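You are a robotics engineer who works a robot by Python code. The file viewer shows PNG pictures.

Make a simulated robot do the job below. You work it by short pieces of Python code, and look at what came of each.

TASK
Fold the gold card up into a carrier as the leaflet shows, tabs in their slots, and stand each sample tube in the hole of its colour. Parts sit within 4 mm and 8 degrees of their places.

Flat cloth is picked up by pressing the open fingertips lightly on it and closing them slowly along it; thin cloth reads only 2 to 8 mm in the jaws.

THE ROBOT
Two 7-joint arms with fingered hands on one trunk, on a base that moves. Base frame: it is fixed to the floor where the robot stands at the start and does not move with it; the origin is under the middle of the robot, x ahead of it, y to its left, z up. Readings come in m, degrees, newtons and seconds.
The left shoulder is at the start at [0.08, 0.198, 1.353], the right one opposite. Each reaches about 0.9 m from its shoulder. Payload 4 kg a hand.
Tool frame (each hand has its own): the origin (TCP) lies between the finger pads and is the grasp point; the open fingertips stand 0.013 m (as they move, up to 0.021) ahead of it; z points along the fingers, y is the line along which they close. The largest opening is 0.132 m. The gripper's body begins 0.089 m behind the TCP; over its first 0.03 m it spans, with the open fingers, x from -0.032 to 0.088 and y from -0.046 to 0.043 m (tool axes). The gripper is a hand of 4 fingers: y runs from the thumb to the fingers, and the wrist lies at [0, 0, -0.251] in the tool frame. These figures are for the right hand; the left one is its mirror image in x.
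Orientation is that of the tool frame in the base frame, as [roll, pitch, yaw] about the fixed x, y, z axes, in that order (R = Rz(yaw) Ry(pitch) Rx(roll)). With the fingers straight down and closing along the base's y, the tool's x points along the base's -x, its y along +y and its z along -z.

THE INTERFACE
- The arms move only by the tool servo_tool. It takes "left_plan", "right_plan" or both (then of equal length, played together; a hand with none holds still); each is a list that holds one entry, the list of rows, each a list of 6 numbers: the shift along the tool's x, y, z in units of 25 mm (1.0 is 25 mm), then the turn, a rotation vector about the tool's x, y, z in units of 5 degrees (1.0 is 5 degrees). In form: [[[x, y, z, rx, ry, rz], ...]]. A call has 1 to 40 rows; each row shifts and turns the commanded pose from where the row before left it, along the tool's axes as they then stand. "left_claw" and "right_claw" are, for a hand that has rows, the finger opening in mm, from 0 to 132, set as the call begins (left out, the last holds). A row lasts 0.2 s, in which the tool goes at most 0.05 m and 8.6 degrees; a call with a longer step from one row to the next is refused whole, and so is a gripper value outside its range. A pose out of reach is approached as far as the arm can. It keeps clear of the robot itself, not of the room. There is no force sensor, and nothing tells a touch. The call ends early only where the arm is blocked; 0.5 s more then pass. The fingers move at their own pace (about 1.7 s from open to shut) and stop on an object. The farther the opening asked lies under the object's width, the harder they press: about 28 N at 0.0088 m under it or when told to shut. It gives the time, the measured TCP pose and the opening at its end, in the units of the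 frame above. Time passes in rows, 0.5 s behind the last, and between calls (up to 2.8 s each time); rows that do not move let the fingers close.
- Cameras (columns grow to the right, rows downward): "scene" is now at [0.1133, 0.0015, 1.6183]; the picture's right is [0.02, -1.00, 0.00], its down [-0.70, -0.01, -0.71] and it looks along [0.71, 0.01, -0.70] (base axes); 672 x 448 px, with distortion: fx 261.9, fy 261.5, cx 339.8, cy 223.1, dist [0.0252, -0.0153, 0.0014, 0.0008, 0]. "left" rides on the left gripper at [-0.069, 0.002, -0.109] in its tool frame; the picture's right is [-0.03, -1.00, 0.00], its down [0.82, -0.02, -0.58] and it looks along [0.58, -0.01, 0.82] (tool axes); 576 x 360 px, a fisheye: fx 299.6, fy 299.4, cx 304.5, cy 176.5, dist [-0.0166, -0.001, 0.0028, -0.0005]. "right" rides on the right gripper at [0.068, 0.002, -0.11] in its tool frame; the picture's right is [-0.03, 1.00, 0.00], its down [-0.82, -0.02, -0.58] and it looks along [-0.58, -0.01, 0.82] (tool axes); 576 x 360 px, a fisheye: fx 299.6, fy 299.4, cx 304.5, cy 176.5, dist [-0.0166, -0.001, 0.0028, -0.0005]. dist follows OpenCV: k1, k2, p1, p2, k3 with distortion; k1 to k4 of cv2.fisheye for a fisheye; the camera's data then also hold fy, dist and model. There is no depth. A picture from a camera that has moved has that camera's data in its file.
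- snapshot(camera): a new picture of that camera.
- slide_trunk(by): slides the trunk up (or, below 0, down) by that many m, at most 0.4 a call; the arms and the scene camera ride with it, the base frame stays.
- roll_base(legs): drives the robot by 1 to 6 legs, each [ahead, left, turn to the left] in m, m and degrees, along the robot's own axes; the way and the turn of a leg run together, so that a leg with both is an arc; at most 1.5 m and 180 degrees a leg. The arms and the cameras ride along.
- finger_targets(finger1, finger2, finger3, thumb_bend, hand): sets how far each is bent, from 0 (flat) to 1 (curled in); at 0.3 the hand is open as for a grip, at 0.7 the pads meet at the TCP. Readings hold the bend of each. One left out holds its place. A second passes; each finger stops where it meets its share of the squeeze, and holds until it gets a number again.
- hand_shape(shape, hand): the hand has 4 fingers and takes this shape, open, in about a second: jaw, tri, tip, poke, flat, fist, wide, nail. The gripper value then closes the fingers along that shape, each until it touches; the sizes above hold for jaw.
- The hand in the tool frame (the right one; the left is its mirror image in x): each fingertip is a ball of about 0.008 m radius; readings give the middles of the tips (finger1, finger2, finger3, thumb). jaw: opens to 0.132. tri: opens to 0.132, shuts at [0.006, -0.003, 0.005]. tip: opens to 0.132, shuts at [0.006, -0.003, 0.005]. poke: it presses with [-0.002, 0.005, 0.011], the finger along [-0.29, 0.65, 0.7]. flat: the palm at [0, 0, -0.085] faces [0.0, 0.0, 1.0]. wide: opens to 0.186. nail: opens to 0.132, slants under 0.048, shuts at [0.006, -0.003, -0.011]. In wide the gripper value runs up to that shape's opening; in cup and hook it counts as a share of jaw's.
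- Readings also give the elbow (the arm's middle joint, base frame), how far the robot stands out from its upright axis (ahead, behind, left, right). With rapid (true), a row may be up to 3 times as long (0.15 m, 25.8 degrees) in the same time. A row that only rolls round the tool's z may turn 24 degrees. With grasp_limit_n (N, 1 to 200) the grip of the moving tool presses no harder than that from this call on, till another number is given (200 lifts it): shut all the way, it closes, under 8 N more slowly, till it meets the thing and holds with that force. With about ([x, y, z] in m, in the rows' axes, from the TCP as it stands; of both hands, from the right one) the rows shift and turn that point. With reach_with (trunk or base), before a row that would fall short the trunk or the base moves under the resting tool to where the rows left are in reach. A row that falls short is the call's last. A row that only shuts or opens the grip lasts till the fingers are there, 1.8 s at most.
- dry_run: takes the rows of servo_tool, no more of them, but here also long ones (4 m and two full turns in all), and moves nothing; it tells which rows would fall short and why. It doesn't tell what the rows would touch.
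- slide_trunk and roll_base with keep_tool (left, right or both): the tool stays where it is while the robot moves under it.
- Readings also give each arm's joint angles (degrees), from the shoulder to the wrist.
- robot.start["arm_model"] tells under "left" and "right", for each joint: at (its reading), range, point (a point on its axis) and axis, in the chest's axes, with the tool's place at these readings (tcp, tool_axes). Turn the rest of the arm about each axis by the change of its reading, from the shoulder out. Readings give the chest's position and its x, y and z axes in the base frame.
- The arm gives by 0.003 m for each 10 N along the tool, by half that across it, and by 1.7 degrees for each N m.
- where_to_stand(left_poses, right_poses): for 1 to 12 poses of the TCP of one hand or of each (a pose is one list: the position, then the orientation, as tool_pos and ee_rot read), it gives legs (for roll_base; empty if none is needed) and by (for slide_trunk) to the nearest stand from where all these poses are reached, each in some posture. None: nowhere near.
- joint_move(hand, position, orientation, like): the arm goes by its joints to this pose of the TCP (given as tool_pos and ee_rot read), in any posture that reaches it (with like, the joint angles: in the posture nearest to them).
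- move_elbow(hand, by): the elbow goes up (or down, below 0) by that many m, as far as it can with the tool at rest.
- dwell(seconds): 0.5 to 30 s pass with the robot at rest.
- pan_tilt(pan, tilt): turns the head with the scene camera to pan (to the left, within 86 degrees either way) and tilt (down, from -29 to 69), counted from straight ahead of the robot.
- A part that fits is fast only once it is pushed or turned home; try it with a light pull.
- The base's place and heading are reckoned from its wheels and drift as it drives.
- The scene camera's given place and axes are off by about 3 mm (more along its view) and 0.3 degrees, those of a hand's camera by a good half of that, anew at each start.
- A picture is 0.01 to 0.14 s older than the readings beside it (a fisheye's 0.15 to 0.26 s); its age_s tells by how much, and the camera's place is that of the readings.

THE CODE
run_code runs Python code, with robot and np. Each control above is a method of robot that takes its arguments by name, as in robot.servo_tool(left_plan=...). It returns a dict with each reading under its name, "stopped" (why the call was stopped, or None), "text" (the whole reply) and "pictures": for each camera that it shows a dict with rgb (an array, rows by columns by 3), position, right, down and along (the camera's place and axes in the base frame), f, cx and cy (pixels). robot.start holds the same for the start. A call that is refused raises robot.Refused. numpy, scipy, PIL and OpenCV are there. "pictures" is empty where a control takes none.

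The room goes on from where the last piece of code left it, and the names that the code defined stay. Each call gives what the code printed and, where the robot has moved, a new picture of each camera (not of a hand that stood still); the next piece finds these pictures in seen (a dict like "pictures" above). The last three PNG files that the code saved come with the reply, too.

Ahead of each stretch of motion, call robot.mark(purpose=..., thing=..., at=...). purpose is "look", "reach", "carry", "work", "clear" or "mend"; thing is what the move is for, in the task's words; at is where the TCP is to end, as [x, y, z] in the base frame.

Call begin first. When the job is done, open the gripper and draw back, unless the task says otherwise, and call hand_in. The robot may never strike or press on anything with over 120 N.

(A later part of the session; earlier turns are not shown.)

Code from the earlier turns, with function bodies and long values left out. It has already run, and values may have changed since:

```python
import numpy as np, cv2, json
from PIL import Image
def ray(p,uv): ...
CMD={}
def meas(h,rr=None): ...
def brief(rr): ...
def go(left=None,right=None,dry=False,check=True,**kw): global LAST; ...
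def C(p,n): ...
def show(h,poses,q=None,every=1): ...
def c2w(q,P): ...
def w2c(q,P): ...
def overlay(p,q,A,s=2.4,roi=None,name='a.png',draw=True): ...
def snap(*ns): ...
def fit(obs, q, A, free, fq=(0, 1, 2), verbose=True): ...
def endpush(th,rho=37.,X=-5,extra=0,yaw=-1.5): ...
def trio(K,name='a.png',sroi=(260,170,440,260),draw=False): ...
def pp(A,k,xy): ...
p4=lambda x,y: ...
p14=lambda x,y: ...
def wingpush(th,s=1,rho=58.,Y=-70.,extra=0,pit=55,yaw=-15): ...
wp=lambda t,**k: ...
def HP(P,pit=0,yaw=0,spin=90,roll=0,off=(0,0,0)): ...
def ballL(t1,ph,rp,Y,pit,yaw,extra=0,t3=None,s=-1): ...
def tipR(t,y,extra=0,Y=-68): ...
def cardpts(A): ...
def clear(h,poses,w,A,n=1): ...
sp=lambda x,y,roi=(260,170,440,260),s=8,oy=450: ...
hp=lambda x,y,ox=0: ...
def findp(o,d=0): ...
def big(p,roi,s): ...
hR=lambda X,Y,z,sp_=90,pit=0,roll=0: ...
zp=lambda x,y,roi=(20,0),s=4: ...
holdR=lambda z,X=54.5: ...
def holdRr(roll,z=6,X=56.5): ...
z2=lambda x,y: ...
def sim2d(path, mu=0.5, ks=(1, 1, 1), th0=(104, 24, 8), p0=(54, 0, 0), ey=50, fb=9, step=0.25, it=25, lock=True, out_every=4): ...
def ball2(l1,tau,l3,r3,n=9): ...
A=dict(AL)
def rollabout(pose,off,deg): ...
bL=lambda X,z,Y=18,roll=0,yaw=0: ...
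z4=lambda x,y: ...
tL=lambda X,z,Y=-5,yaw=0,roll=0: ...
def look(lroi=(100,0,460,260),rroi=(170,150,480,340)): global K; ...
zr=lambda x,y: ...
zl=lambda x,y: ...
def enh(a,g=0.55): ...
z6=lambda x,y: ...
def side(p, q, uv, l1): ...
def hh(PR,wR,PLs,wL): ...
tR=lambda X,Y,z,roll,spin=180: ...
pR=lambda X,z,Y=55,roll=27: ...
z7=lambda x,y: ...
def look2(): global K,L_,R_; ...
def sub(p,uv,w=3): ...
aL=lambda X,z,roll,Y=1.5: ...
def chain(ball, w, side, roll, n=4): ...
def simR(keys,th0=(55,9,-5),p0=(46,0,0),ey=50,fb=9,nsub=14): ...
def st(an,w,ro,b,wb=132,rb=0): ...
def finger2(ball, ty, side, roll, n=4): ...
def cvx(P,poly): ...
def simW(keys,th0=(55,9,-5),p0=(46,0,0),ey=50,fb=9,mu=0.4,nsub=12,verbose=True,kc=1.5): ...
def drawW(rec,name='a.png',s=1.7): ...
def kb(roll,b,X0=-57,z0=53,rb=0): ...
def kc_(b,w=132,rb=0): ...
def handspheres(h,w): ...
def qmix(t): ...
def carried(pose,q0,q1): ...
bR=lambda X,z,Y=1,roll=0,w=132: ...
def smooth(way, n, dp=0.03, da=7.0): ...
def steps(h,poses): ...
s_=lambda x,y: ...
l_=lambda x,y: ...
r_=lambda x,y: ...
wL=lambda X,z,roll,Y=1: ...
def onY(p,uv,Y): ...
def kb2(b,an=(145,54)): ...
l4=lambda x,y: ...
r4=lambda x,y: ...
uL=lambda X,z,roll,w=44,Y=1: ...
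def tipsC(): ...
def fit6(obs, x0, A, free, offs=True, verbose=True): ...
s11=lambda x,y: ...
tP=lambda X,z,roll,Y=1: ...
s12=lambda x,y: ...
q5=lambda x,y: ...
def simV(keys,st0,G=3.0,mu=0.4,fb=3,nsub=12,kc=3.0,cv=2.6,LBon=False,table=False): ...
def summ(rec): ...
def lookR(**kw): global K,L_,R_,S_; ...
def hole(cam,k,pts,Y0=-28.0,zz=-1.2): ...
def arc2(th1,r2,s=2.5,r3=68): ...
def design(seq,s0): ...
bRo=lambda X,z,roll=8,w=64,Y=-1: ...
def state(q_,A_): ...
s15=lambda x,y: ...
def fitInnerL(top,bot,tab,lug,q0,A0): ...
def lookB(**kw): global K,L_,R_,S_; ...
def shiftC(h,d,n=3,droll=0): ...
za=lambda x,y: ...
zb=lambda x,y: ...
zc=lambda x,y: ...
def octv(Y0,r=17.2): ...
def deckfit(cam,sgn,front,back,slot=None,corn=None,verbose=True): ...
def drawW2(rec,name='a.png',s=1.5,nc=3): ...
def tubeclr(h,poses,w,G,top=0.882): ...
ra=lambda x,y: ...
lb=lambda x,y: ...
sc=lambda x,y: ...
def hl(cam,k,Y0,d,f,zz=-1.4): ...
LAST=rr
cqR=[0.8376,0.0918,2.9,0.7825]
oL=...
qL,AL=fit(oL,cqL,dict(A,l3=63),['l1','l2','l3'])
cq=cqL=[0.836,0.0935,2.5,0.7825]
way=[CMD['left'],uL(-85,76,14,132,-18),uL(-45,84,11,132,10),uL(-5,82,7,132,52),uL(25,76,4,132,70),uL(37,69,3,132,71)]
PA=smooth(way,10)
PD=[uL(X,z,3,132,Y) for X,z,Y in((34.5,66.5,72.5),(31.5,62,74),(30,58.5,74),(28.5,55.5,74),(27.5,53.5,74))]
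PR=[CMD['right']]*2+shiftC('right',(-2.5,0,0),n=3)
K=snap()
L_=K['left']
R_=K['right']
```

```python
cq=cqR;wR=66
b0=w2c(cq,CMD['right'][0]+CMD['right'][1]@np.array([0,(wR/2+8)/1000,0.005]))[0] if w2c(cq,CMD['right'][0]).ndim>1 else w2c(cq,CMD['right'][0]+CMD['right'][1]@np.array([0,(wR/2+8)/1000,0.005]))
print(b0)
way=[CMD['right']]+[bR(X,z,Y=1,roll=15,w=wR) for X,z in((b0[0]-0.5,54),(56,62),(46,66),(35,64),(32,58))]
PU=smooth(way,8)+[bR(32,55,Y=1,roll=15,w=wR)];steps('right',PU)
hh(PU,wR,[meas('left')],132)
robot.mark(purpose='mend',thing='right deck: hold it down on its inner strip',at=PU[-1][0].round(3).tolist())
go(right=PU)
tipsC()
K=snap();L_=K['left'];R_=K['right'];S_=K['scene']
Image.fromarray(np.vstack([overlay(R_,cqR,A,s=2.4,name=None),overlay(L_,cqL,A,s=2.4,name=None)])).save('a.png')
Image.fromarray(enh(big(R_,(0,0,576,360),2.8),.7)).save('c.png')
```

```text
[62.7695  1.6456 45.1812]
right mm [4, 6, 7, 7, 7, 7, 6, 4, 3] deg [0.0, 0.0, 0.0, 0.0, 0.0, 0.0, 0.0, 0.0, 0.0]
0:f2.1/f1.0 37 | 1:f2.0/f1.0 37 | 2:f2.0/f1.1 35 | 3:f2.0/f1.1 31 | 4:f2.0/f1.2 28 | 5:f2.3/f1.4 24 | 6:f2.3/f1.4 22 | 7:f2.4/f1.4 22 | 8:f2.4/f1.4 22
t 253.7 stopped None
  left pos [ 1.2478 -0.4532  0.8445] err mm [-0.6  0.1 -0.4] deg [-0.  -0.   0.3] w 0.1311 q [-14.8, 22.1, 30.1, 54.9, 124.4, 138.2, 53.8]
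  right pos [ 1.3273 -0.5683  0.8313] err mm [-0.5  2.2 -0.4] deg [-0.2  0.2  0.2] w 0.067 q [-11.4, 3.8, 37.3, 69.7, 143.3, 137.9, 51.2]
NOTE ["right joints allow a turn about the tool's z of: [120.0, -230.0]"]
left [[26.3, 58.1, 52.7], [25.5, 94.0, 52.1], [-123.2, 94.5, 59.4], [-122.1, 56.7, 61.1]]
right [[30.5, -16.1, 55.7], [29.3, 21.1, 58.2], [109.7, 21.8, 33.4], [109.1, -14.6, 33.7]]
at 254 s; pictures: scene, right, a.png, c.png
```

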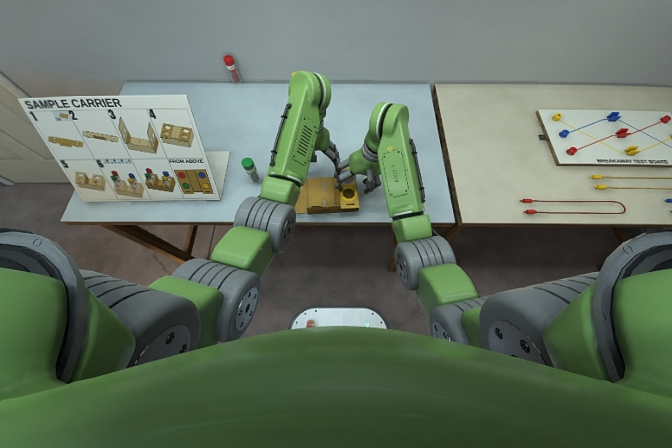

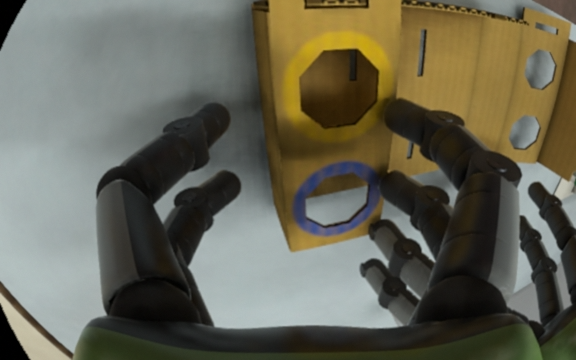

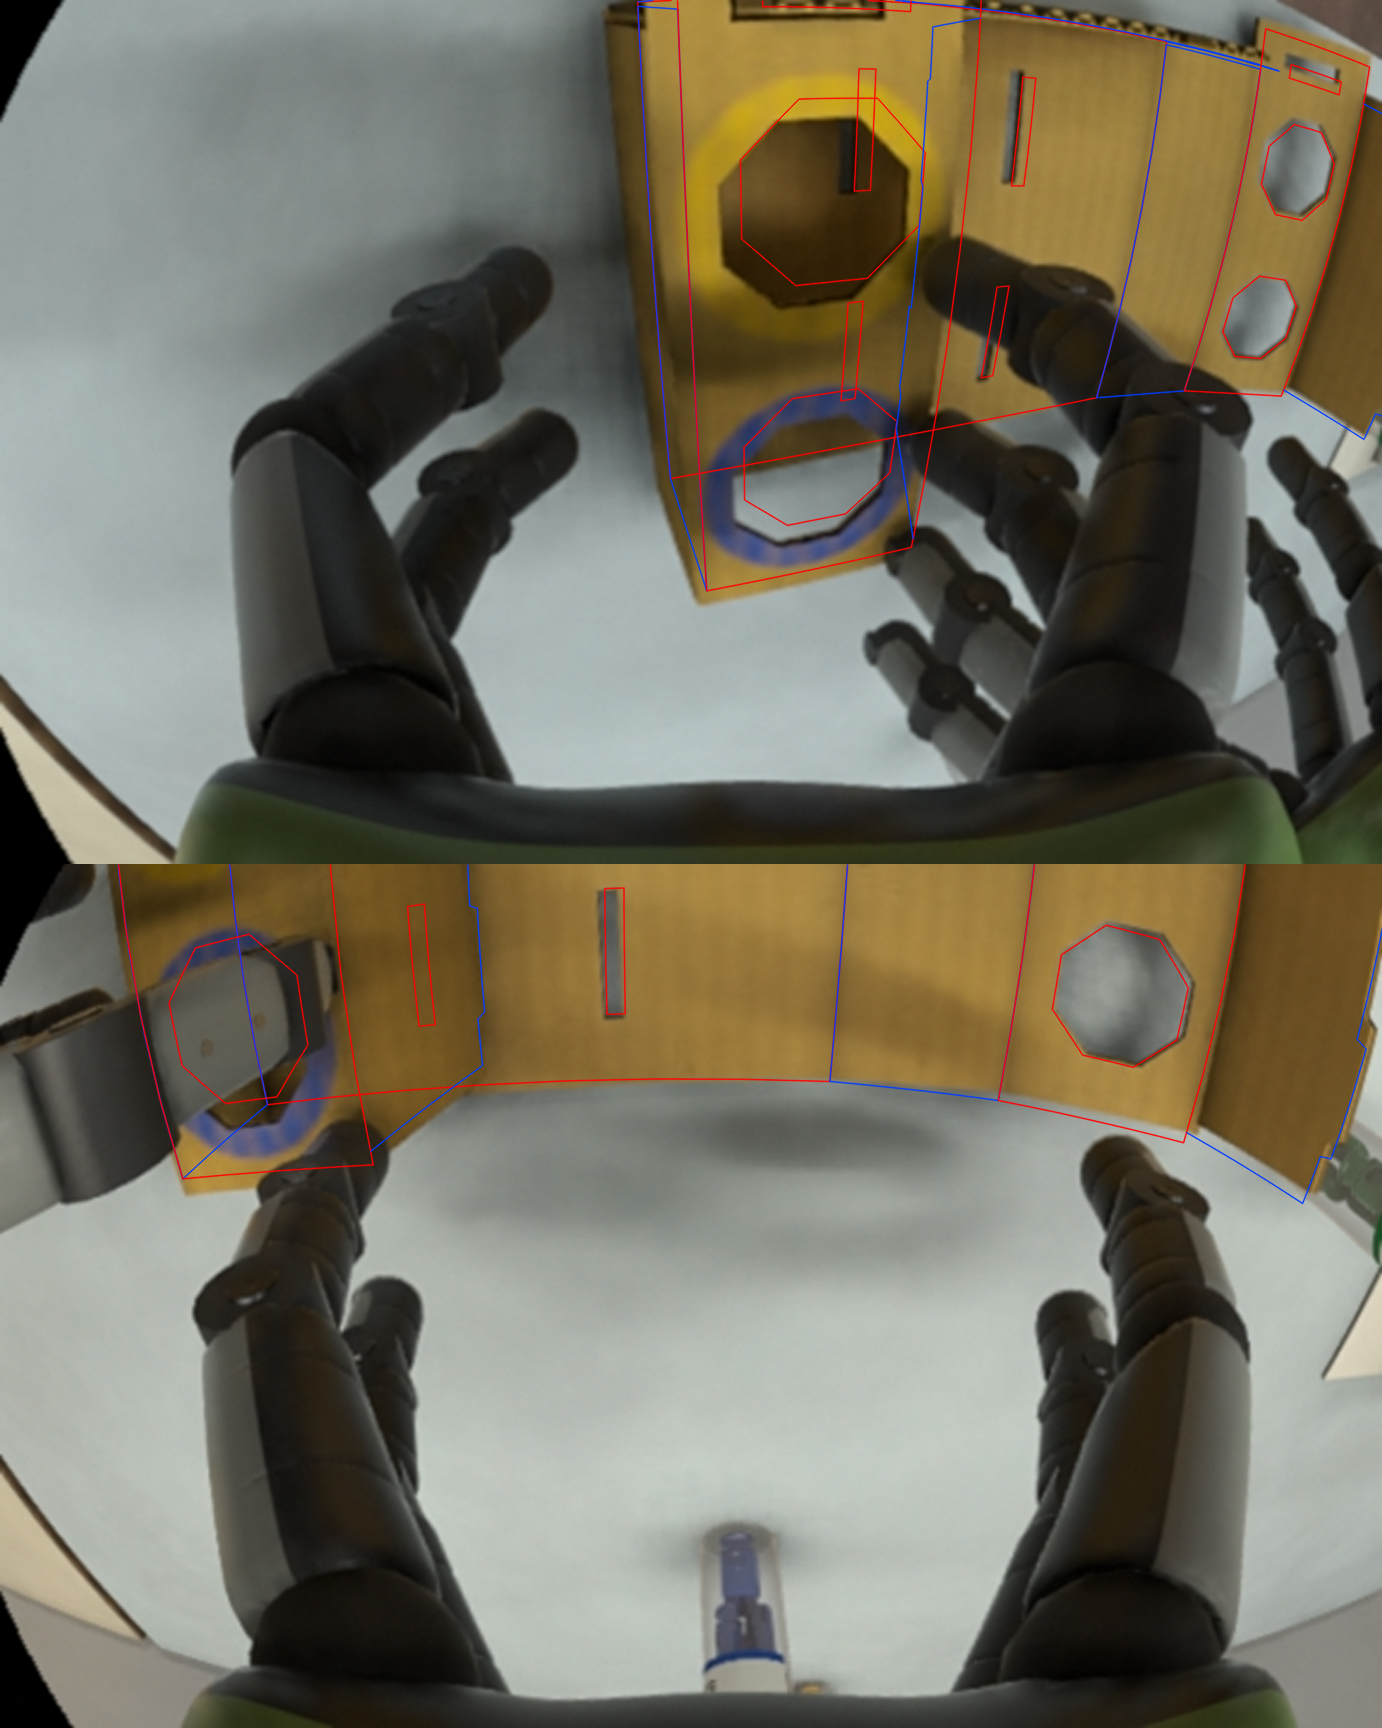

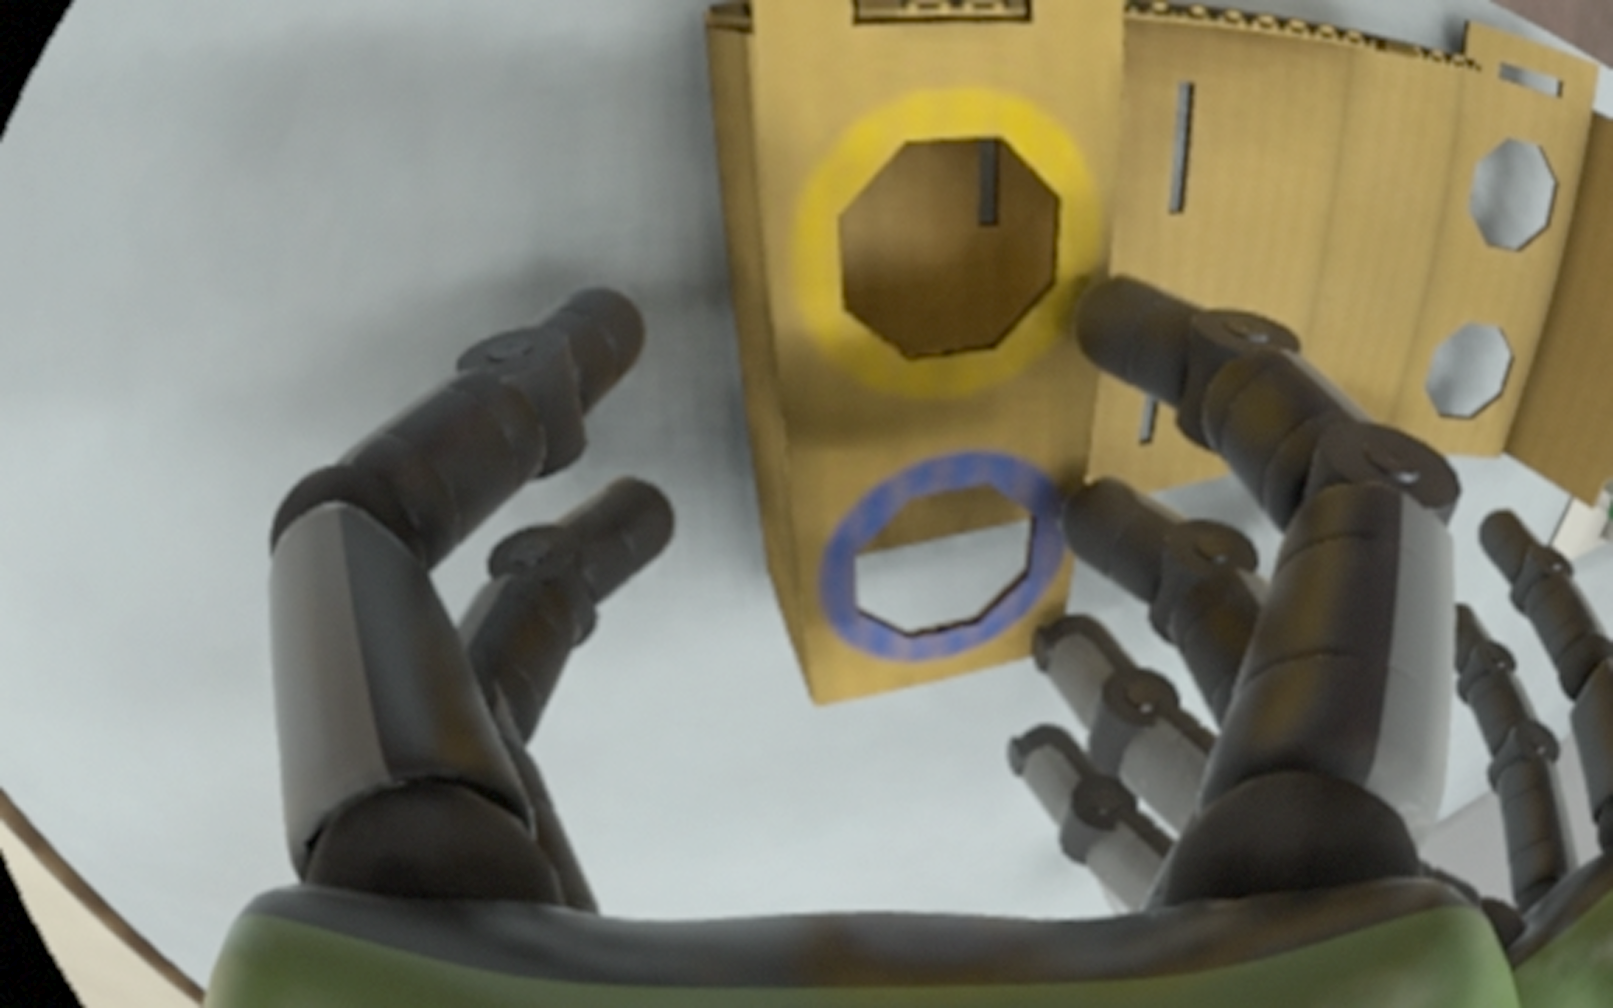

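```python
oR=[(R_,'base',(26.2,-15.5,1.4),l_(979,225)),(R_,'base',(21.8,-15.5,1.4),l_(999,224)),(R_,'base',(-21.8,-46.5,1.4),l_(1179,83)),(R_,'base',(-26.2,-46.5,1.4),l_(1194,84)),(R_,'base',(-26.2,-15.5,1.4),l_(1184,213)),(R_,'base',(-21.8,-15.5,1.4),l_(1169,213)),(R_,'base',(-26.2,46.5,1.4),l_(1151,441)),
 (R_,'r1',(0,63.5,-1.4),l_(768,570)),(R_,'r2',(0,63.5,-1.4),l_(815,705)),(R_,'l2',(52.5,63.5,1.4),l_(1507,455)),(R_,'l2',(0,-77,1.4),l_(1468,20)),(R_,'l2',(53.7,-77,1.4),l_(1597,66))]
oR+=hl(R_,'r2',-28.3,dict(fo=(905,141),fi=(1002,136),ib=(1056,285),of=(839,216),ob=(844,307),bo=(908,360),bi=(997,347),**{'if':(1060,201)}),l_)
oR+=hl(R_,'r2',31,dict(bo=(910,638),ob=(856,612),of=(856,555)),l_)
qR,AR=fit(oR,cqR,A,['r1','r2','l1','l2'])
cq=qR;tipsC()
# where the camera sees the fingertip balls (tool x = +-18 planes)
T,R=meas('right')
for nm,px_,xt in(('f1',(1122,325),0.018),('f2',(1108,520),-0.018),('th',(598,333),0.018),('f3',(633,520),-0.018)):
    o=np.array(R_['position']);d=ray(R_,l_(*px_)).ravel();ot=(o-T)@R;dt=d@R;s_t=(xt-ot[0])/dt[0];print(nm,((ot+s_t*dt)*1000).round(1),w2c(qR,o+s_t*d).round(1))
print(LAST['right_fingertips'])
lA=lambda x,y:zp(x,y-864,(0,0),2.4)
oL=[(L_,'base',(-21.8,15.5,1.4),lA(597,891)),(L_,'base',(-26.2,15.5,1.4),lA(618,890)),(L_,'base',(-26.2,46.5,1.4),lA(624,1019)),(L_,'base',(-21.8,46.5,1.4),lA(603,1020)),(L_,'r2',(0,63.5,-1.4),lA(186,1195)),(L_,'l2',(52.5,63.5,1.4),lA(1197,1132)),(L_,'l3',(43.5,61,1.4),lA(1311,1192))]
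qL,AL=fit(oL,cqL,dict(A,**{k:AR[k] for k in('r1','r2')}),['l1','l3'])
cq=qL;tipsC()
```

```text
[0.8415 0.0922 4.5651 0.7825] {'e': 89.0, 'r1': 90.5, 'r2': 85.3, 'r3': 72.0, 'l1': 8.7, 'l2': 12.2, 'l3': 64.9} res [[0.3, 1.7], [-0.0, 1.4], [-0.3, 1.5], [-0.1, 1.4], [-0.3, 1.1], [-0.3, 1.3], [0.7, -0.3], [0.3, -0.7], [1.1, -0.7], [-3.2, 0.5], [0.3, -0.5], [0.6, -1.4], [-0.4, -0.3], [-0.4, -0.1], [0.8, 0.3], [-1.3, -0.4], [-1.2, -0.0], [0.3, -0.0], [-0.5, 1.1], [1.0, -0.6], [0.3, -1.0], [0.7, -2.0], [-0.5, -2.8]]
left [[24.0, 57.2, 52.7], [24.3, 93.2, 52.1], [-124.3, 98.0, 59.4], [-124.3, 60.1, 61.1]]
right [[26.1, -17.0, 55.7], [26.0, 20.1, 58.2], [106.4, 18.5, 33.4], [104.8, -17.9, 33.7]]
f1 [18.  42.9  4.8] [ 24.6 -16.3  55.5]
f2 [-18.   45.1   2. ] [24.1 19.8 58.5]
th [ 18.  -39.1   5.2] [103.6 -18.4  33.7]
f3 [-18.  -39.    4.2] [104.6  17.6  34.5]
[[0.0187, 0.0415, 0.0042], [-0.0184, 0.0432, 0.0018], [-0.0189, -0.0409, 0.0048], [0.0175, -0.0402, 0.0049]]
[0.8379 0.095  4.6402 0.7825] {'e': 89.0, 'r1': 90.5, 'r2': 85.3, 'r3': 72.0, 'l1': 9.7, 'l2': 10.0, 'l3': 60.0} res [[0.3, 0.2], [-0.4, 0.0], [-0.2, -1.0], [0.9, -1.0], [0.4, 0.9], [-3.4, -1.2], [0.1, 4.2]]
left [[27.5, 54.1, 52.7], [27.8, 90.0, 52.1], [-120.8, 95.0, 59.4], [-120.9, 57.2, 61.1]]
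right [[29.4, -20.2, 55.7], [29.4, 16.9, 58.2], [109.8, 15.2, 33.4], [108.1, -21.1, 33.7]]
at 254 s; pictures: none, as the robot has not moved
```

```python
cqR=[0.8412,0.0925,4.6,0.7825];cqL=[0.8379,0.095,4.6,0.7825];A.update(r1=90,r2=88,r3=72,l1=9,l2=11,l3=63)
cq=cqR
T,R=CMD['right'];PR=[(c2w(cq,w2c(cq,T)+np.array(d))[0],R) for d in((2,0,1.5),(6,0,1.5),(7,0,0),(7,0,-0.5))]
robot.mark(purpose='mend',thing='right deck: hold it down on its inner strip',at=PR[-1][0].round(3).tolist())
go(right=PR)
rr=robot.finger_targets(finger3=0.645,thumb_bend=0.645,hand='right');LAST=rr;brief(rr);tipsC()
cq=cqL
way=[CMD['left']]+[uL(X,z,r,132,Y) for X,z,r,Y in((26,62,3,72),(12,62,3.5,70),(0,48,4,68),(-3,32,4,67),(1,23.5,4,67))]
PW=smooth(way,8);steps('left',PW);clear('left',PW,132,A,n=2);hh([meas('right')]*8,66,PW,132)
K=snap();L_=K['left'];R_=K['right'];S_=K['scene']
Image.fromarray(np.vstack([overlay(R_,cqR,A,s=2.4,name=None),overlay(L_,cqL,A,s=2.4,name=None)])).save('a.png')
```

```text
t 254.6 stopped None
  left pos [ 1.2479 -0.4533  0.8445] err mm [-0.5 -0.  -0.4] deg [-0.  -0.   0.4] w 0.1317 q [-14.8, 22.1, 30.1, 54.9, 124.5, 138.2, 53.8]
  right pos [ 1.3338 -0.5719  0.8314] err mm [-0.5  1.2  0.2] deg [-0.2  0.2  0.2] w 0.067 q [-10.4, 3.3, 37.6, 69.8, 143.1, 138.3, 50.0]
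NOTE ["right joints allow a turn about the tool's z of: [120.0, -230.0]"]
t 255.9 stopped None
  left pos [ 1.2478 -0.4532  0.8445] err mm [-0.6  0.1 -0.4] deg [-0.  -0.   0.4] w 0.1318 q [-14.8, 22.1, 30.1, 54.9, 124.4, 138.1, 53.8]
  right pos [ 1.3337 -0.5718  0.8315] err mm [-0.6  1.3  0.3] deg [-0.2  0.2  0.2] w 0.0466 q [-10.4, 3.3, 37.6, 69.8, 143.0, 138.3, 50.0]
left [[24.4, 57.0, 52.7], [24.6, 92.9, 52.1], [-124.0, 97.6, 59.4], [-124.0, 59.8, 61.1]]
right [[33.6, -18.2, 55.9], [33.5, 18.9, 58.4], [102.0, 16.4, 36.2], [92.9, -19.0, 38.4]]
left mm [6, 7, 10, 10, 10, 10, 9, 5] deg [1.1, 1.0, 0.3, 0.3, 0.2, 0.0, 0.0, 0.0]
0:f1.0/r2 4,f2.0/r2 20 | 1:f1.0/r2 7,f2.0/r2 21 | 2:f1.0/r3 11,f2.0/r2 22 | 3:f1.0/r3 13,f2.0/r2 23 | 4:f1.0/r3 13,th.0/l3 18 | 5:f1.0/r3 12,th.0/l3 14 | 6:f1.0/r3 8,th.0/l2 10 | 7:f1.0/r3 4,th.0/l2 7
0:f2.4/f1.3 22 | 1:f2.4/f1.2 24 | 2:f2.2/f1.0 29 | 3:f2.0/f1.0 33 | 4:f2.0/f1.1 36 | 5:f2.0/f1.2 38 | 6:f2.0/f1.4 38 | 7:f2.0/f1.4 36
at 256 s; pictures: scene, right, a.png
```

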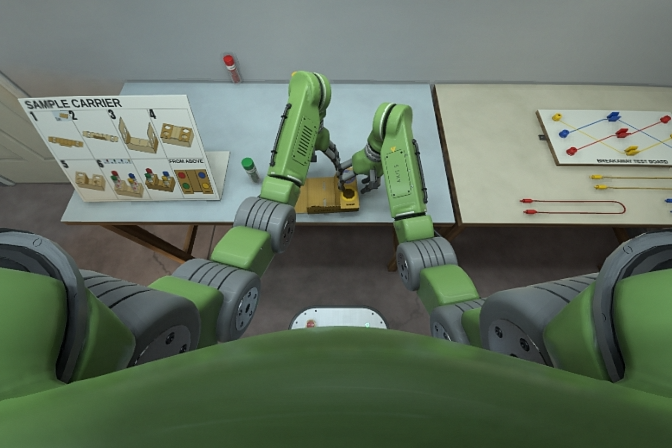

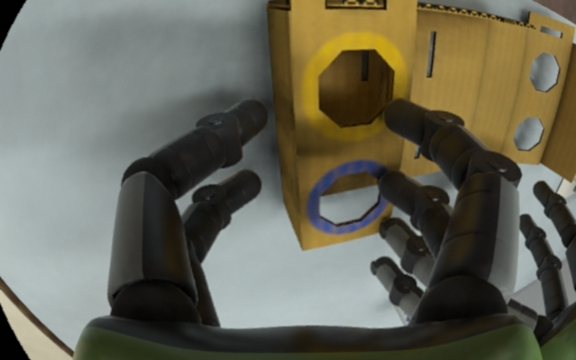

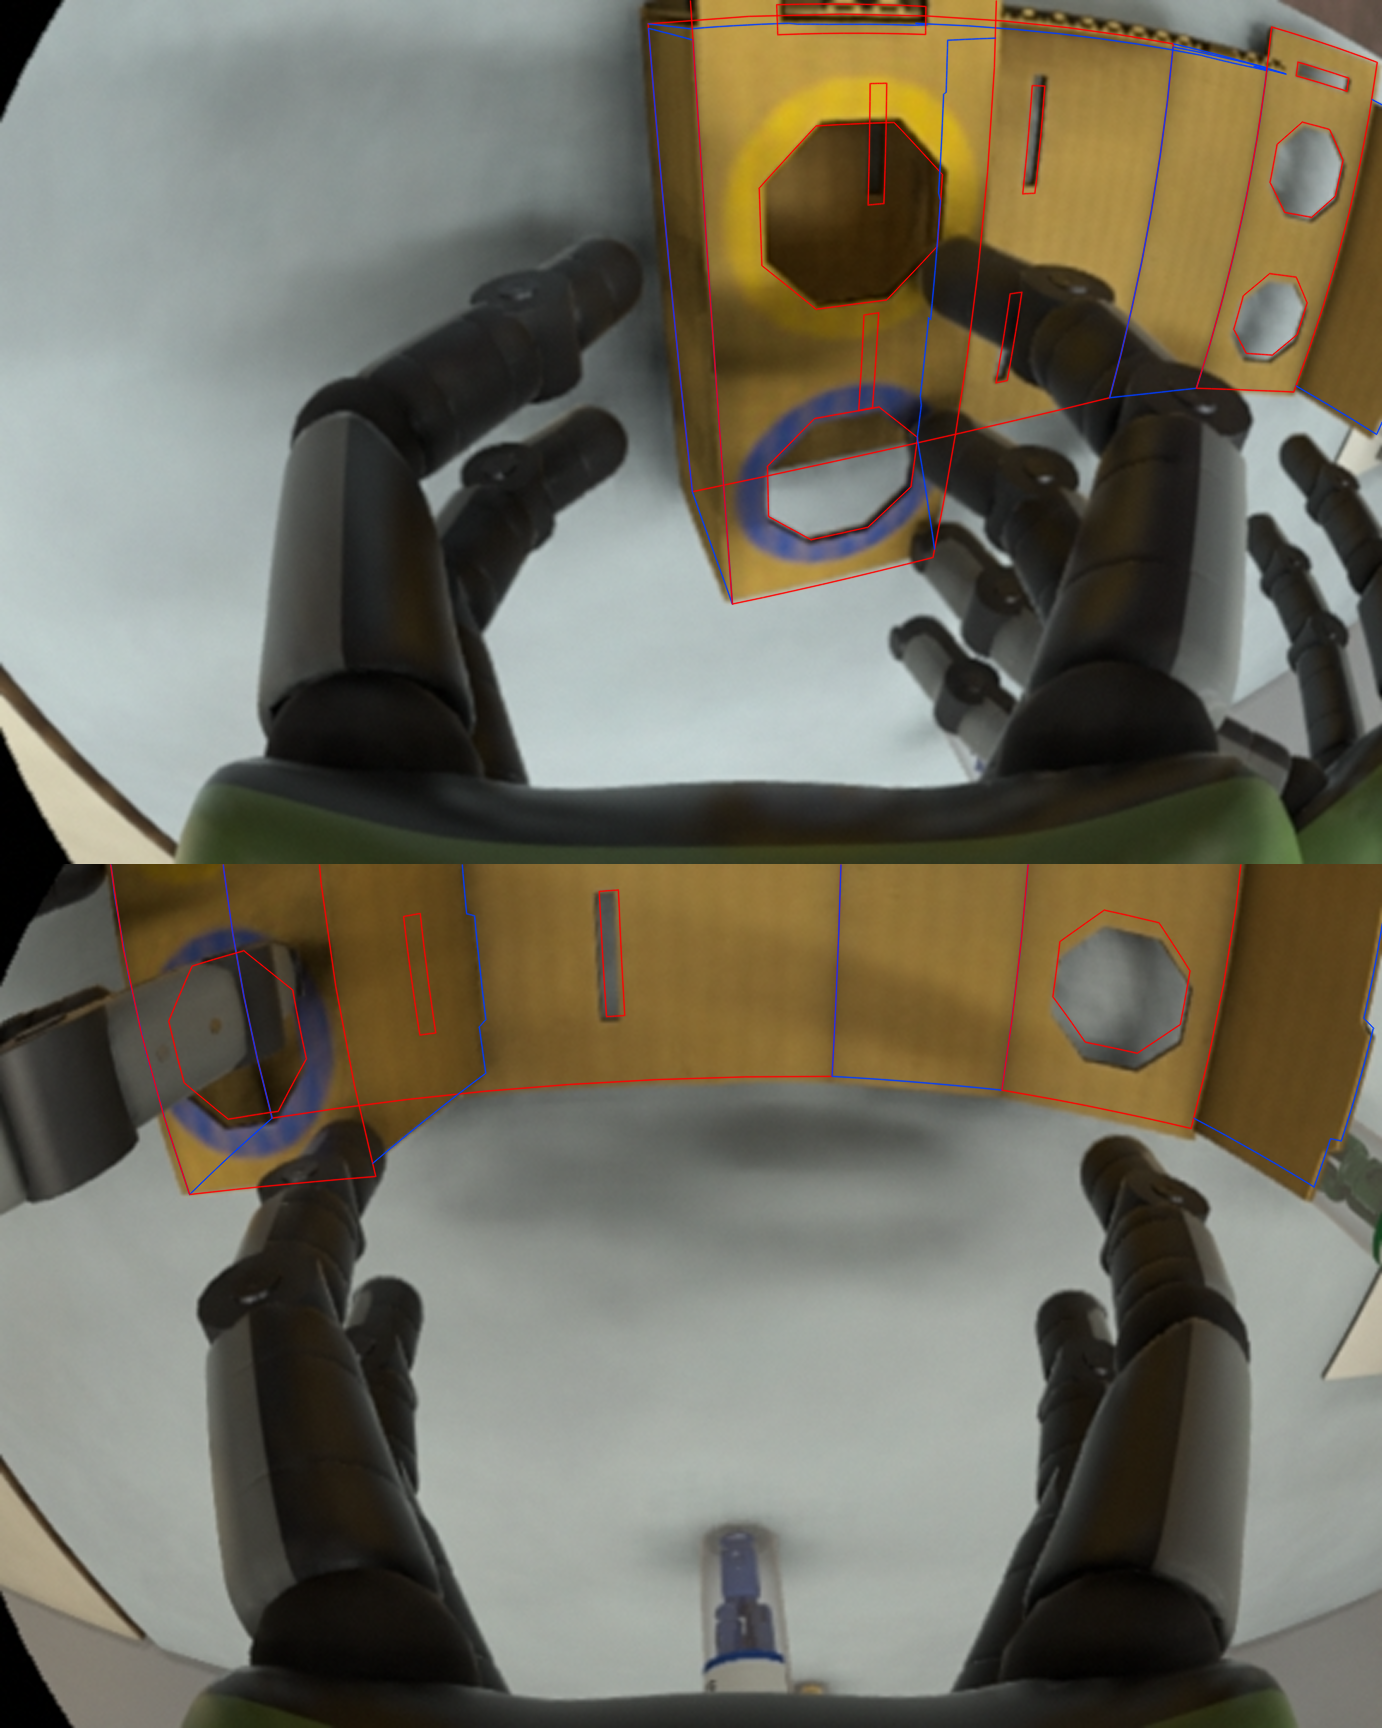

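```python
rr=robot.snapshot(camera='right');print(rr['text']);print(LAST['right_bend'],LAST['right_fingertips'],LAST['text'][-400:])
Image.fromarray(enh(big(C(rr['pictures']['right'],'right'),(0,0,576,360),2.8),.7)).save('c.png')
```

```text
taken
[0.5, 0.49, 0.57, 0.63] [[0.0187, 0.0415, 0.0042], [-0.0184, 0.0432, 0.0018], [-0.0177, -0.0288, 0.0054], [0.0179, -0.0203, 0.0056]] 0056]]
right_joint angles: [-10.4, 3.3, 37.6, 69.8, 143.0, 138.3, 50.0]
right_elbow: [1.3107, -0.885, 1.0002]
trunk travel left (down, up): [-0.681, 0.159]
robot x, y, heading: [1.0571, -1.0094, 63.7]
stands out: [0.646, 0.275, 0.28, 0.277]
chest position: [1.0584, -1.0079, 1.2716]
chest axes: [[0.4452, 0.8954, -0.0027], [-0.8954, 0.4452, 0.0002], [0.0013, 0.0023, 1.0]]
head pan, tilt: [0.0, 66.1]
at 256 s; pictures: c.png
```

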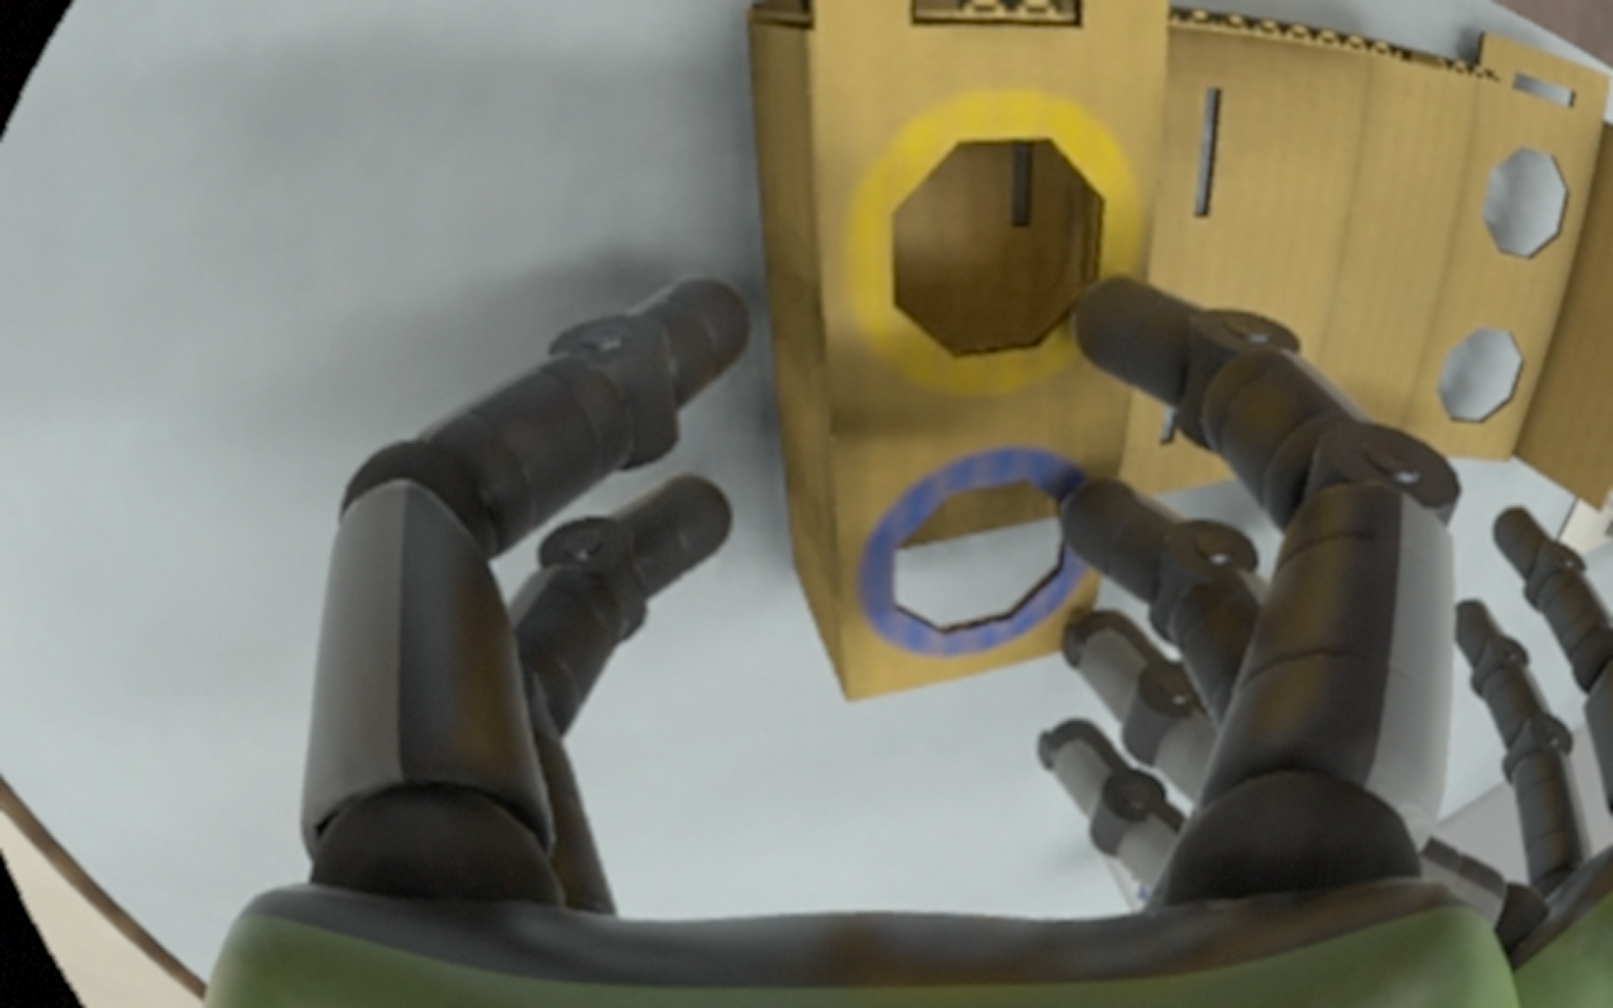

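```python
robot.mark(purpose='mend',thing='right inner wall: back into its slots',at=PW[-1][0].round(3).tolist())
go(left=PW)
print(LAST['right_bend']);cq=cqL;tipsC();cq=cqR;tipsC()
K=snap();L_=K['left'];R_=K['right'];S_=K['scene']
Image.fromarray(np.vstack([overlay(R_,cqR,A,s=2.4,name=None),overlay(L_,cqL,A,s=2.4,name=None)])).save('a.png')
Image.fromarray(enh(big(L_,(0,0,320,200),5),.7)).save('b.png')
```

```text
t 258.0 stopped None
  left pos [ 1.2195 -0.4482  0.8168] err mm [-1.1  1.6  0.7] deg [-0.1 -0.2  0. ] w 0.1317 q [-12.5, 19.3, 28.3, 58.2, 125.2, 135.8, 54.8]
  right pos [ 1.3335 -0.5718  0.8317] err mm [-0.8  1.3  0.5] deg [-0.2  0.3  0.2] w 0.0443 q [-10.4, 3.5, 37.8, 70.4, 141.8, 140.2, 49.0]
NOTE ["left joints allow a turn about the tool's z of: [240.0, -120.0]"]
[0.5, 0.49, 0.64, 0.63]
left [[-0.2, 50.6, 24.0], [-1.1, 86.5, 23.3], [-149.7, 86.4, 32.8], [-148.4, 48.6, 34.4]]
right [[37.3, -20.5, 56.1], [36.4, 16.1, 58.7], [94.2, 13.4, 38.9], [93.8, -22.5, 39.3]]
left [[-3.3, 53.3, 24.0], [-4.2, 89.2, 23.3], [-152.8, 89.2, 32.8], [-151.5, 51.4, 34.4]]
right [[34.2, -17.8, 56.1], [33.3, 18.9, 58.7], [91.1, 16.2, 38.9], [90.7, -19.7, 39.3]]
at 258 s; pictures: scene, left, a.png, b.png
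```

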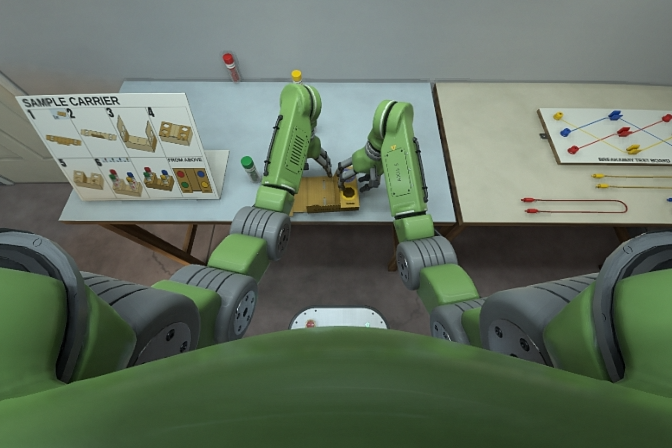

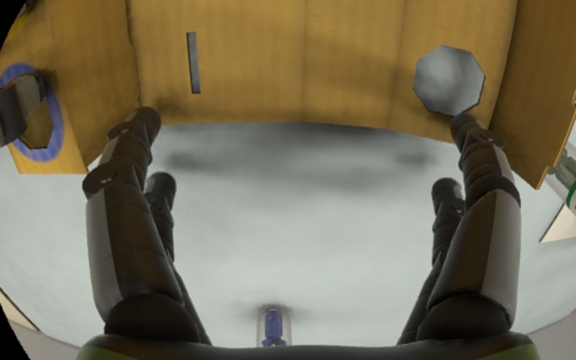

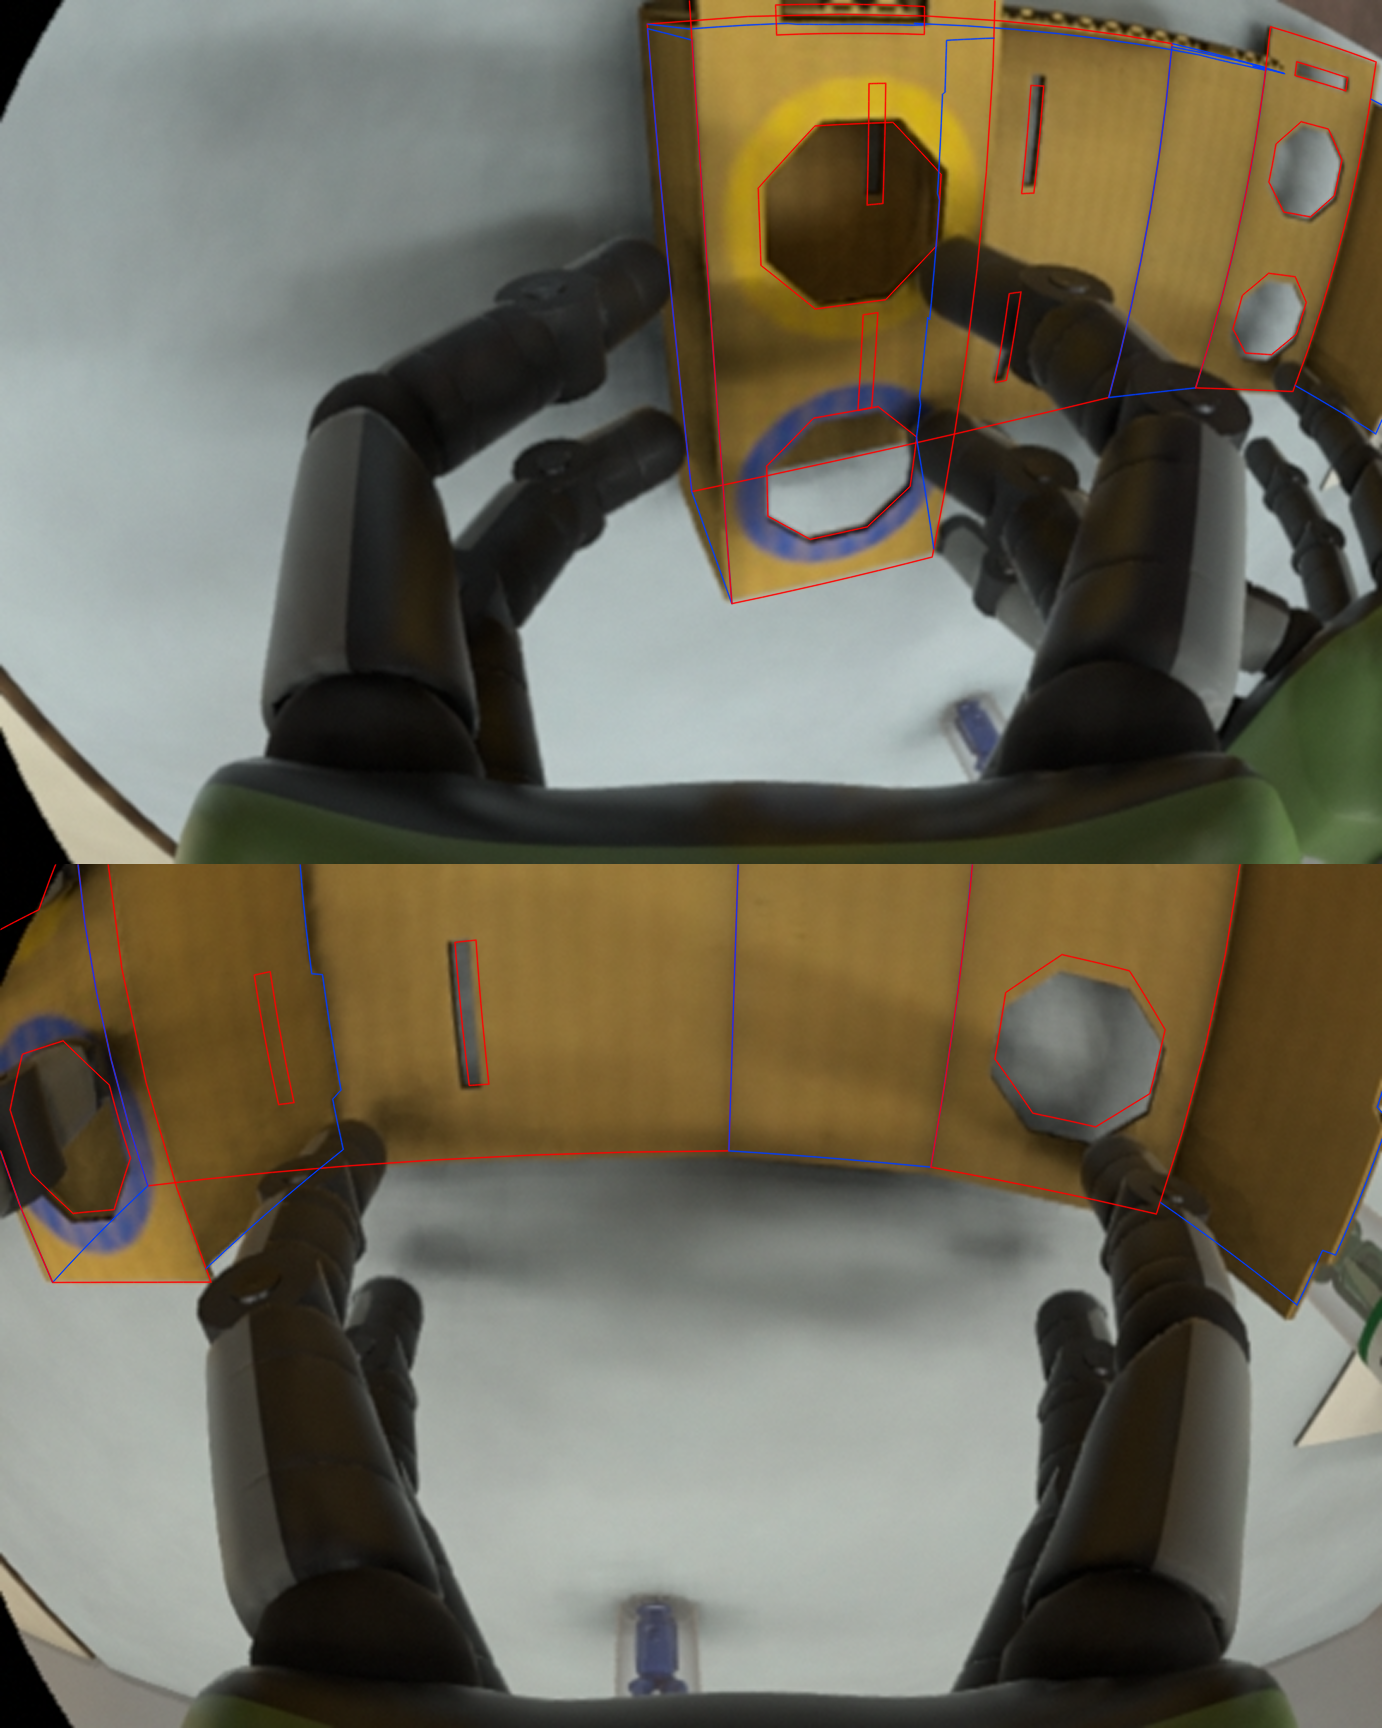

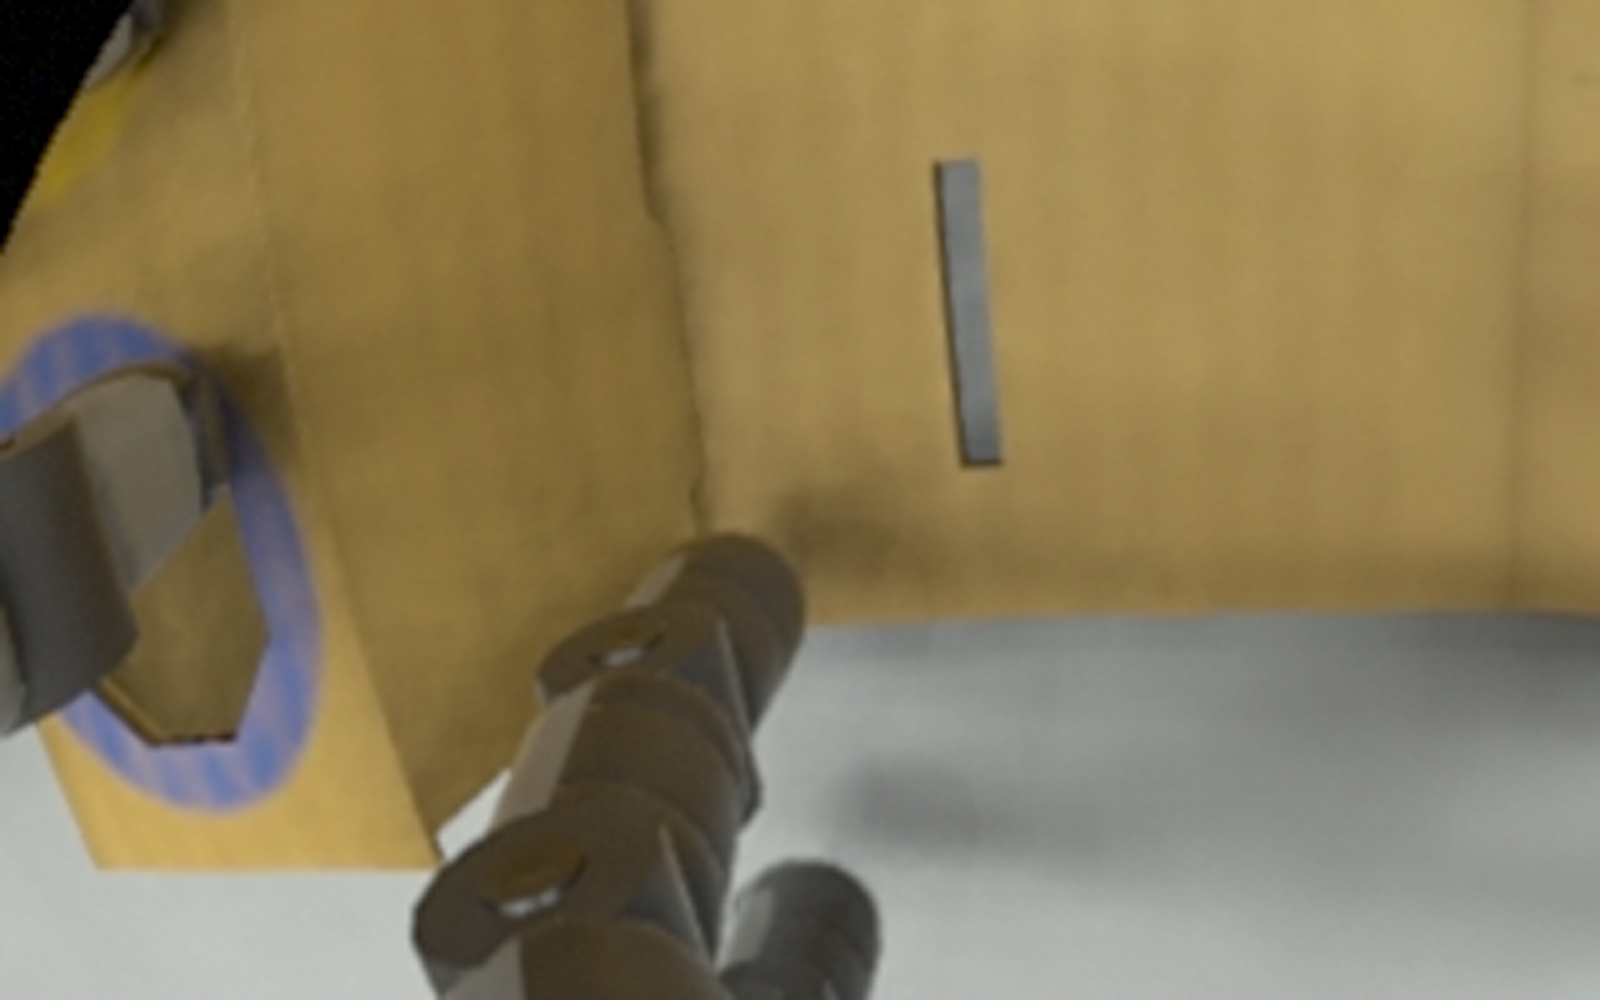

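```python
cq=cqL
PW=[uL(X,z,4,132,67) for X,z in((4,22.5),(8,21.5),(11.5,21),(14,20.5),(15.5,20))]
clear('left',PW[-1:],132,dict(A,r3=91),n=4);hh([meas('right')],44,PW[-1:],132)
robot.mark(purpose='work',thing='right inner wall: tabs into the base slots',at=PW[-1][0].round(3).tolist())
go(left=PW)
cq=cqL;tipsC();A['r3']=91
K=snap();L_=K['left'];R_=K['right'];S_=K['scene']
Image.fromarray(np.vstack([overlay(R_,cqR,A,s=2.4,name=None),overlay(L_,cqL,A,s=2.4,name=None)])).save('a.png')
Image.fromarray(enh(big(L_,(0,0,320,200),5),.7)).save('b.png');Image.fromarray(enh(big(R_,(260,0,460,130),8),.55)).save('c.png')
```

```text
0:f1.0/r3 -1,f1.5/r2 6,th.0/l2 9,f2.4/r2 14
0:f2.0/f1.4 33
t 259.4 stopped None
  left pos [ 1.2338 -0.4552  0.8125] err mm [-0.2  0.1 -0.1] deg [-0.1 -0.3  0. ] w 0.1316 q [-14.0, 20.5, 26.8, 57.7, 126.3, 134.5, 57.3]
  right pos [ 1.3336 -0.5718  0.8318] err mm [-0.7  1.3  0.6] deg [-0.2  0.3  0.2] w 0.0423 q [-10.4, 3.5, 37.9, 70.3, 141.8, 140.2, 48.9]
NOTE ["left joints allow a turn about the tool's z of: [240.0, -120.0]"]
left [[14.2, 49.4, 19.5], [14.8, 85.4, 19.2], [-133.8, 85.3, 28.4], [-132.5, 47.5, 30.0]]
right [[39.4, -19.8, 55.7], [36.5, 16.1, 58.8], [94.3, 13.5, 39.0], [93.9, -22.4, 39.4]]
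at 259 s; pictures: scene, left, a.png, b.png, c.png
```

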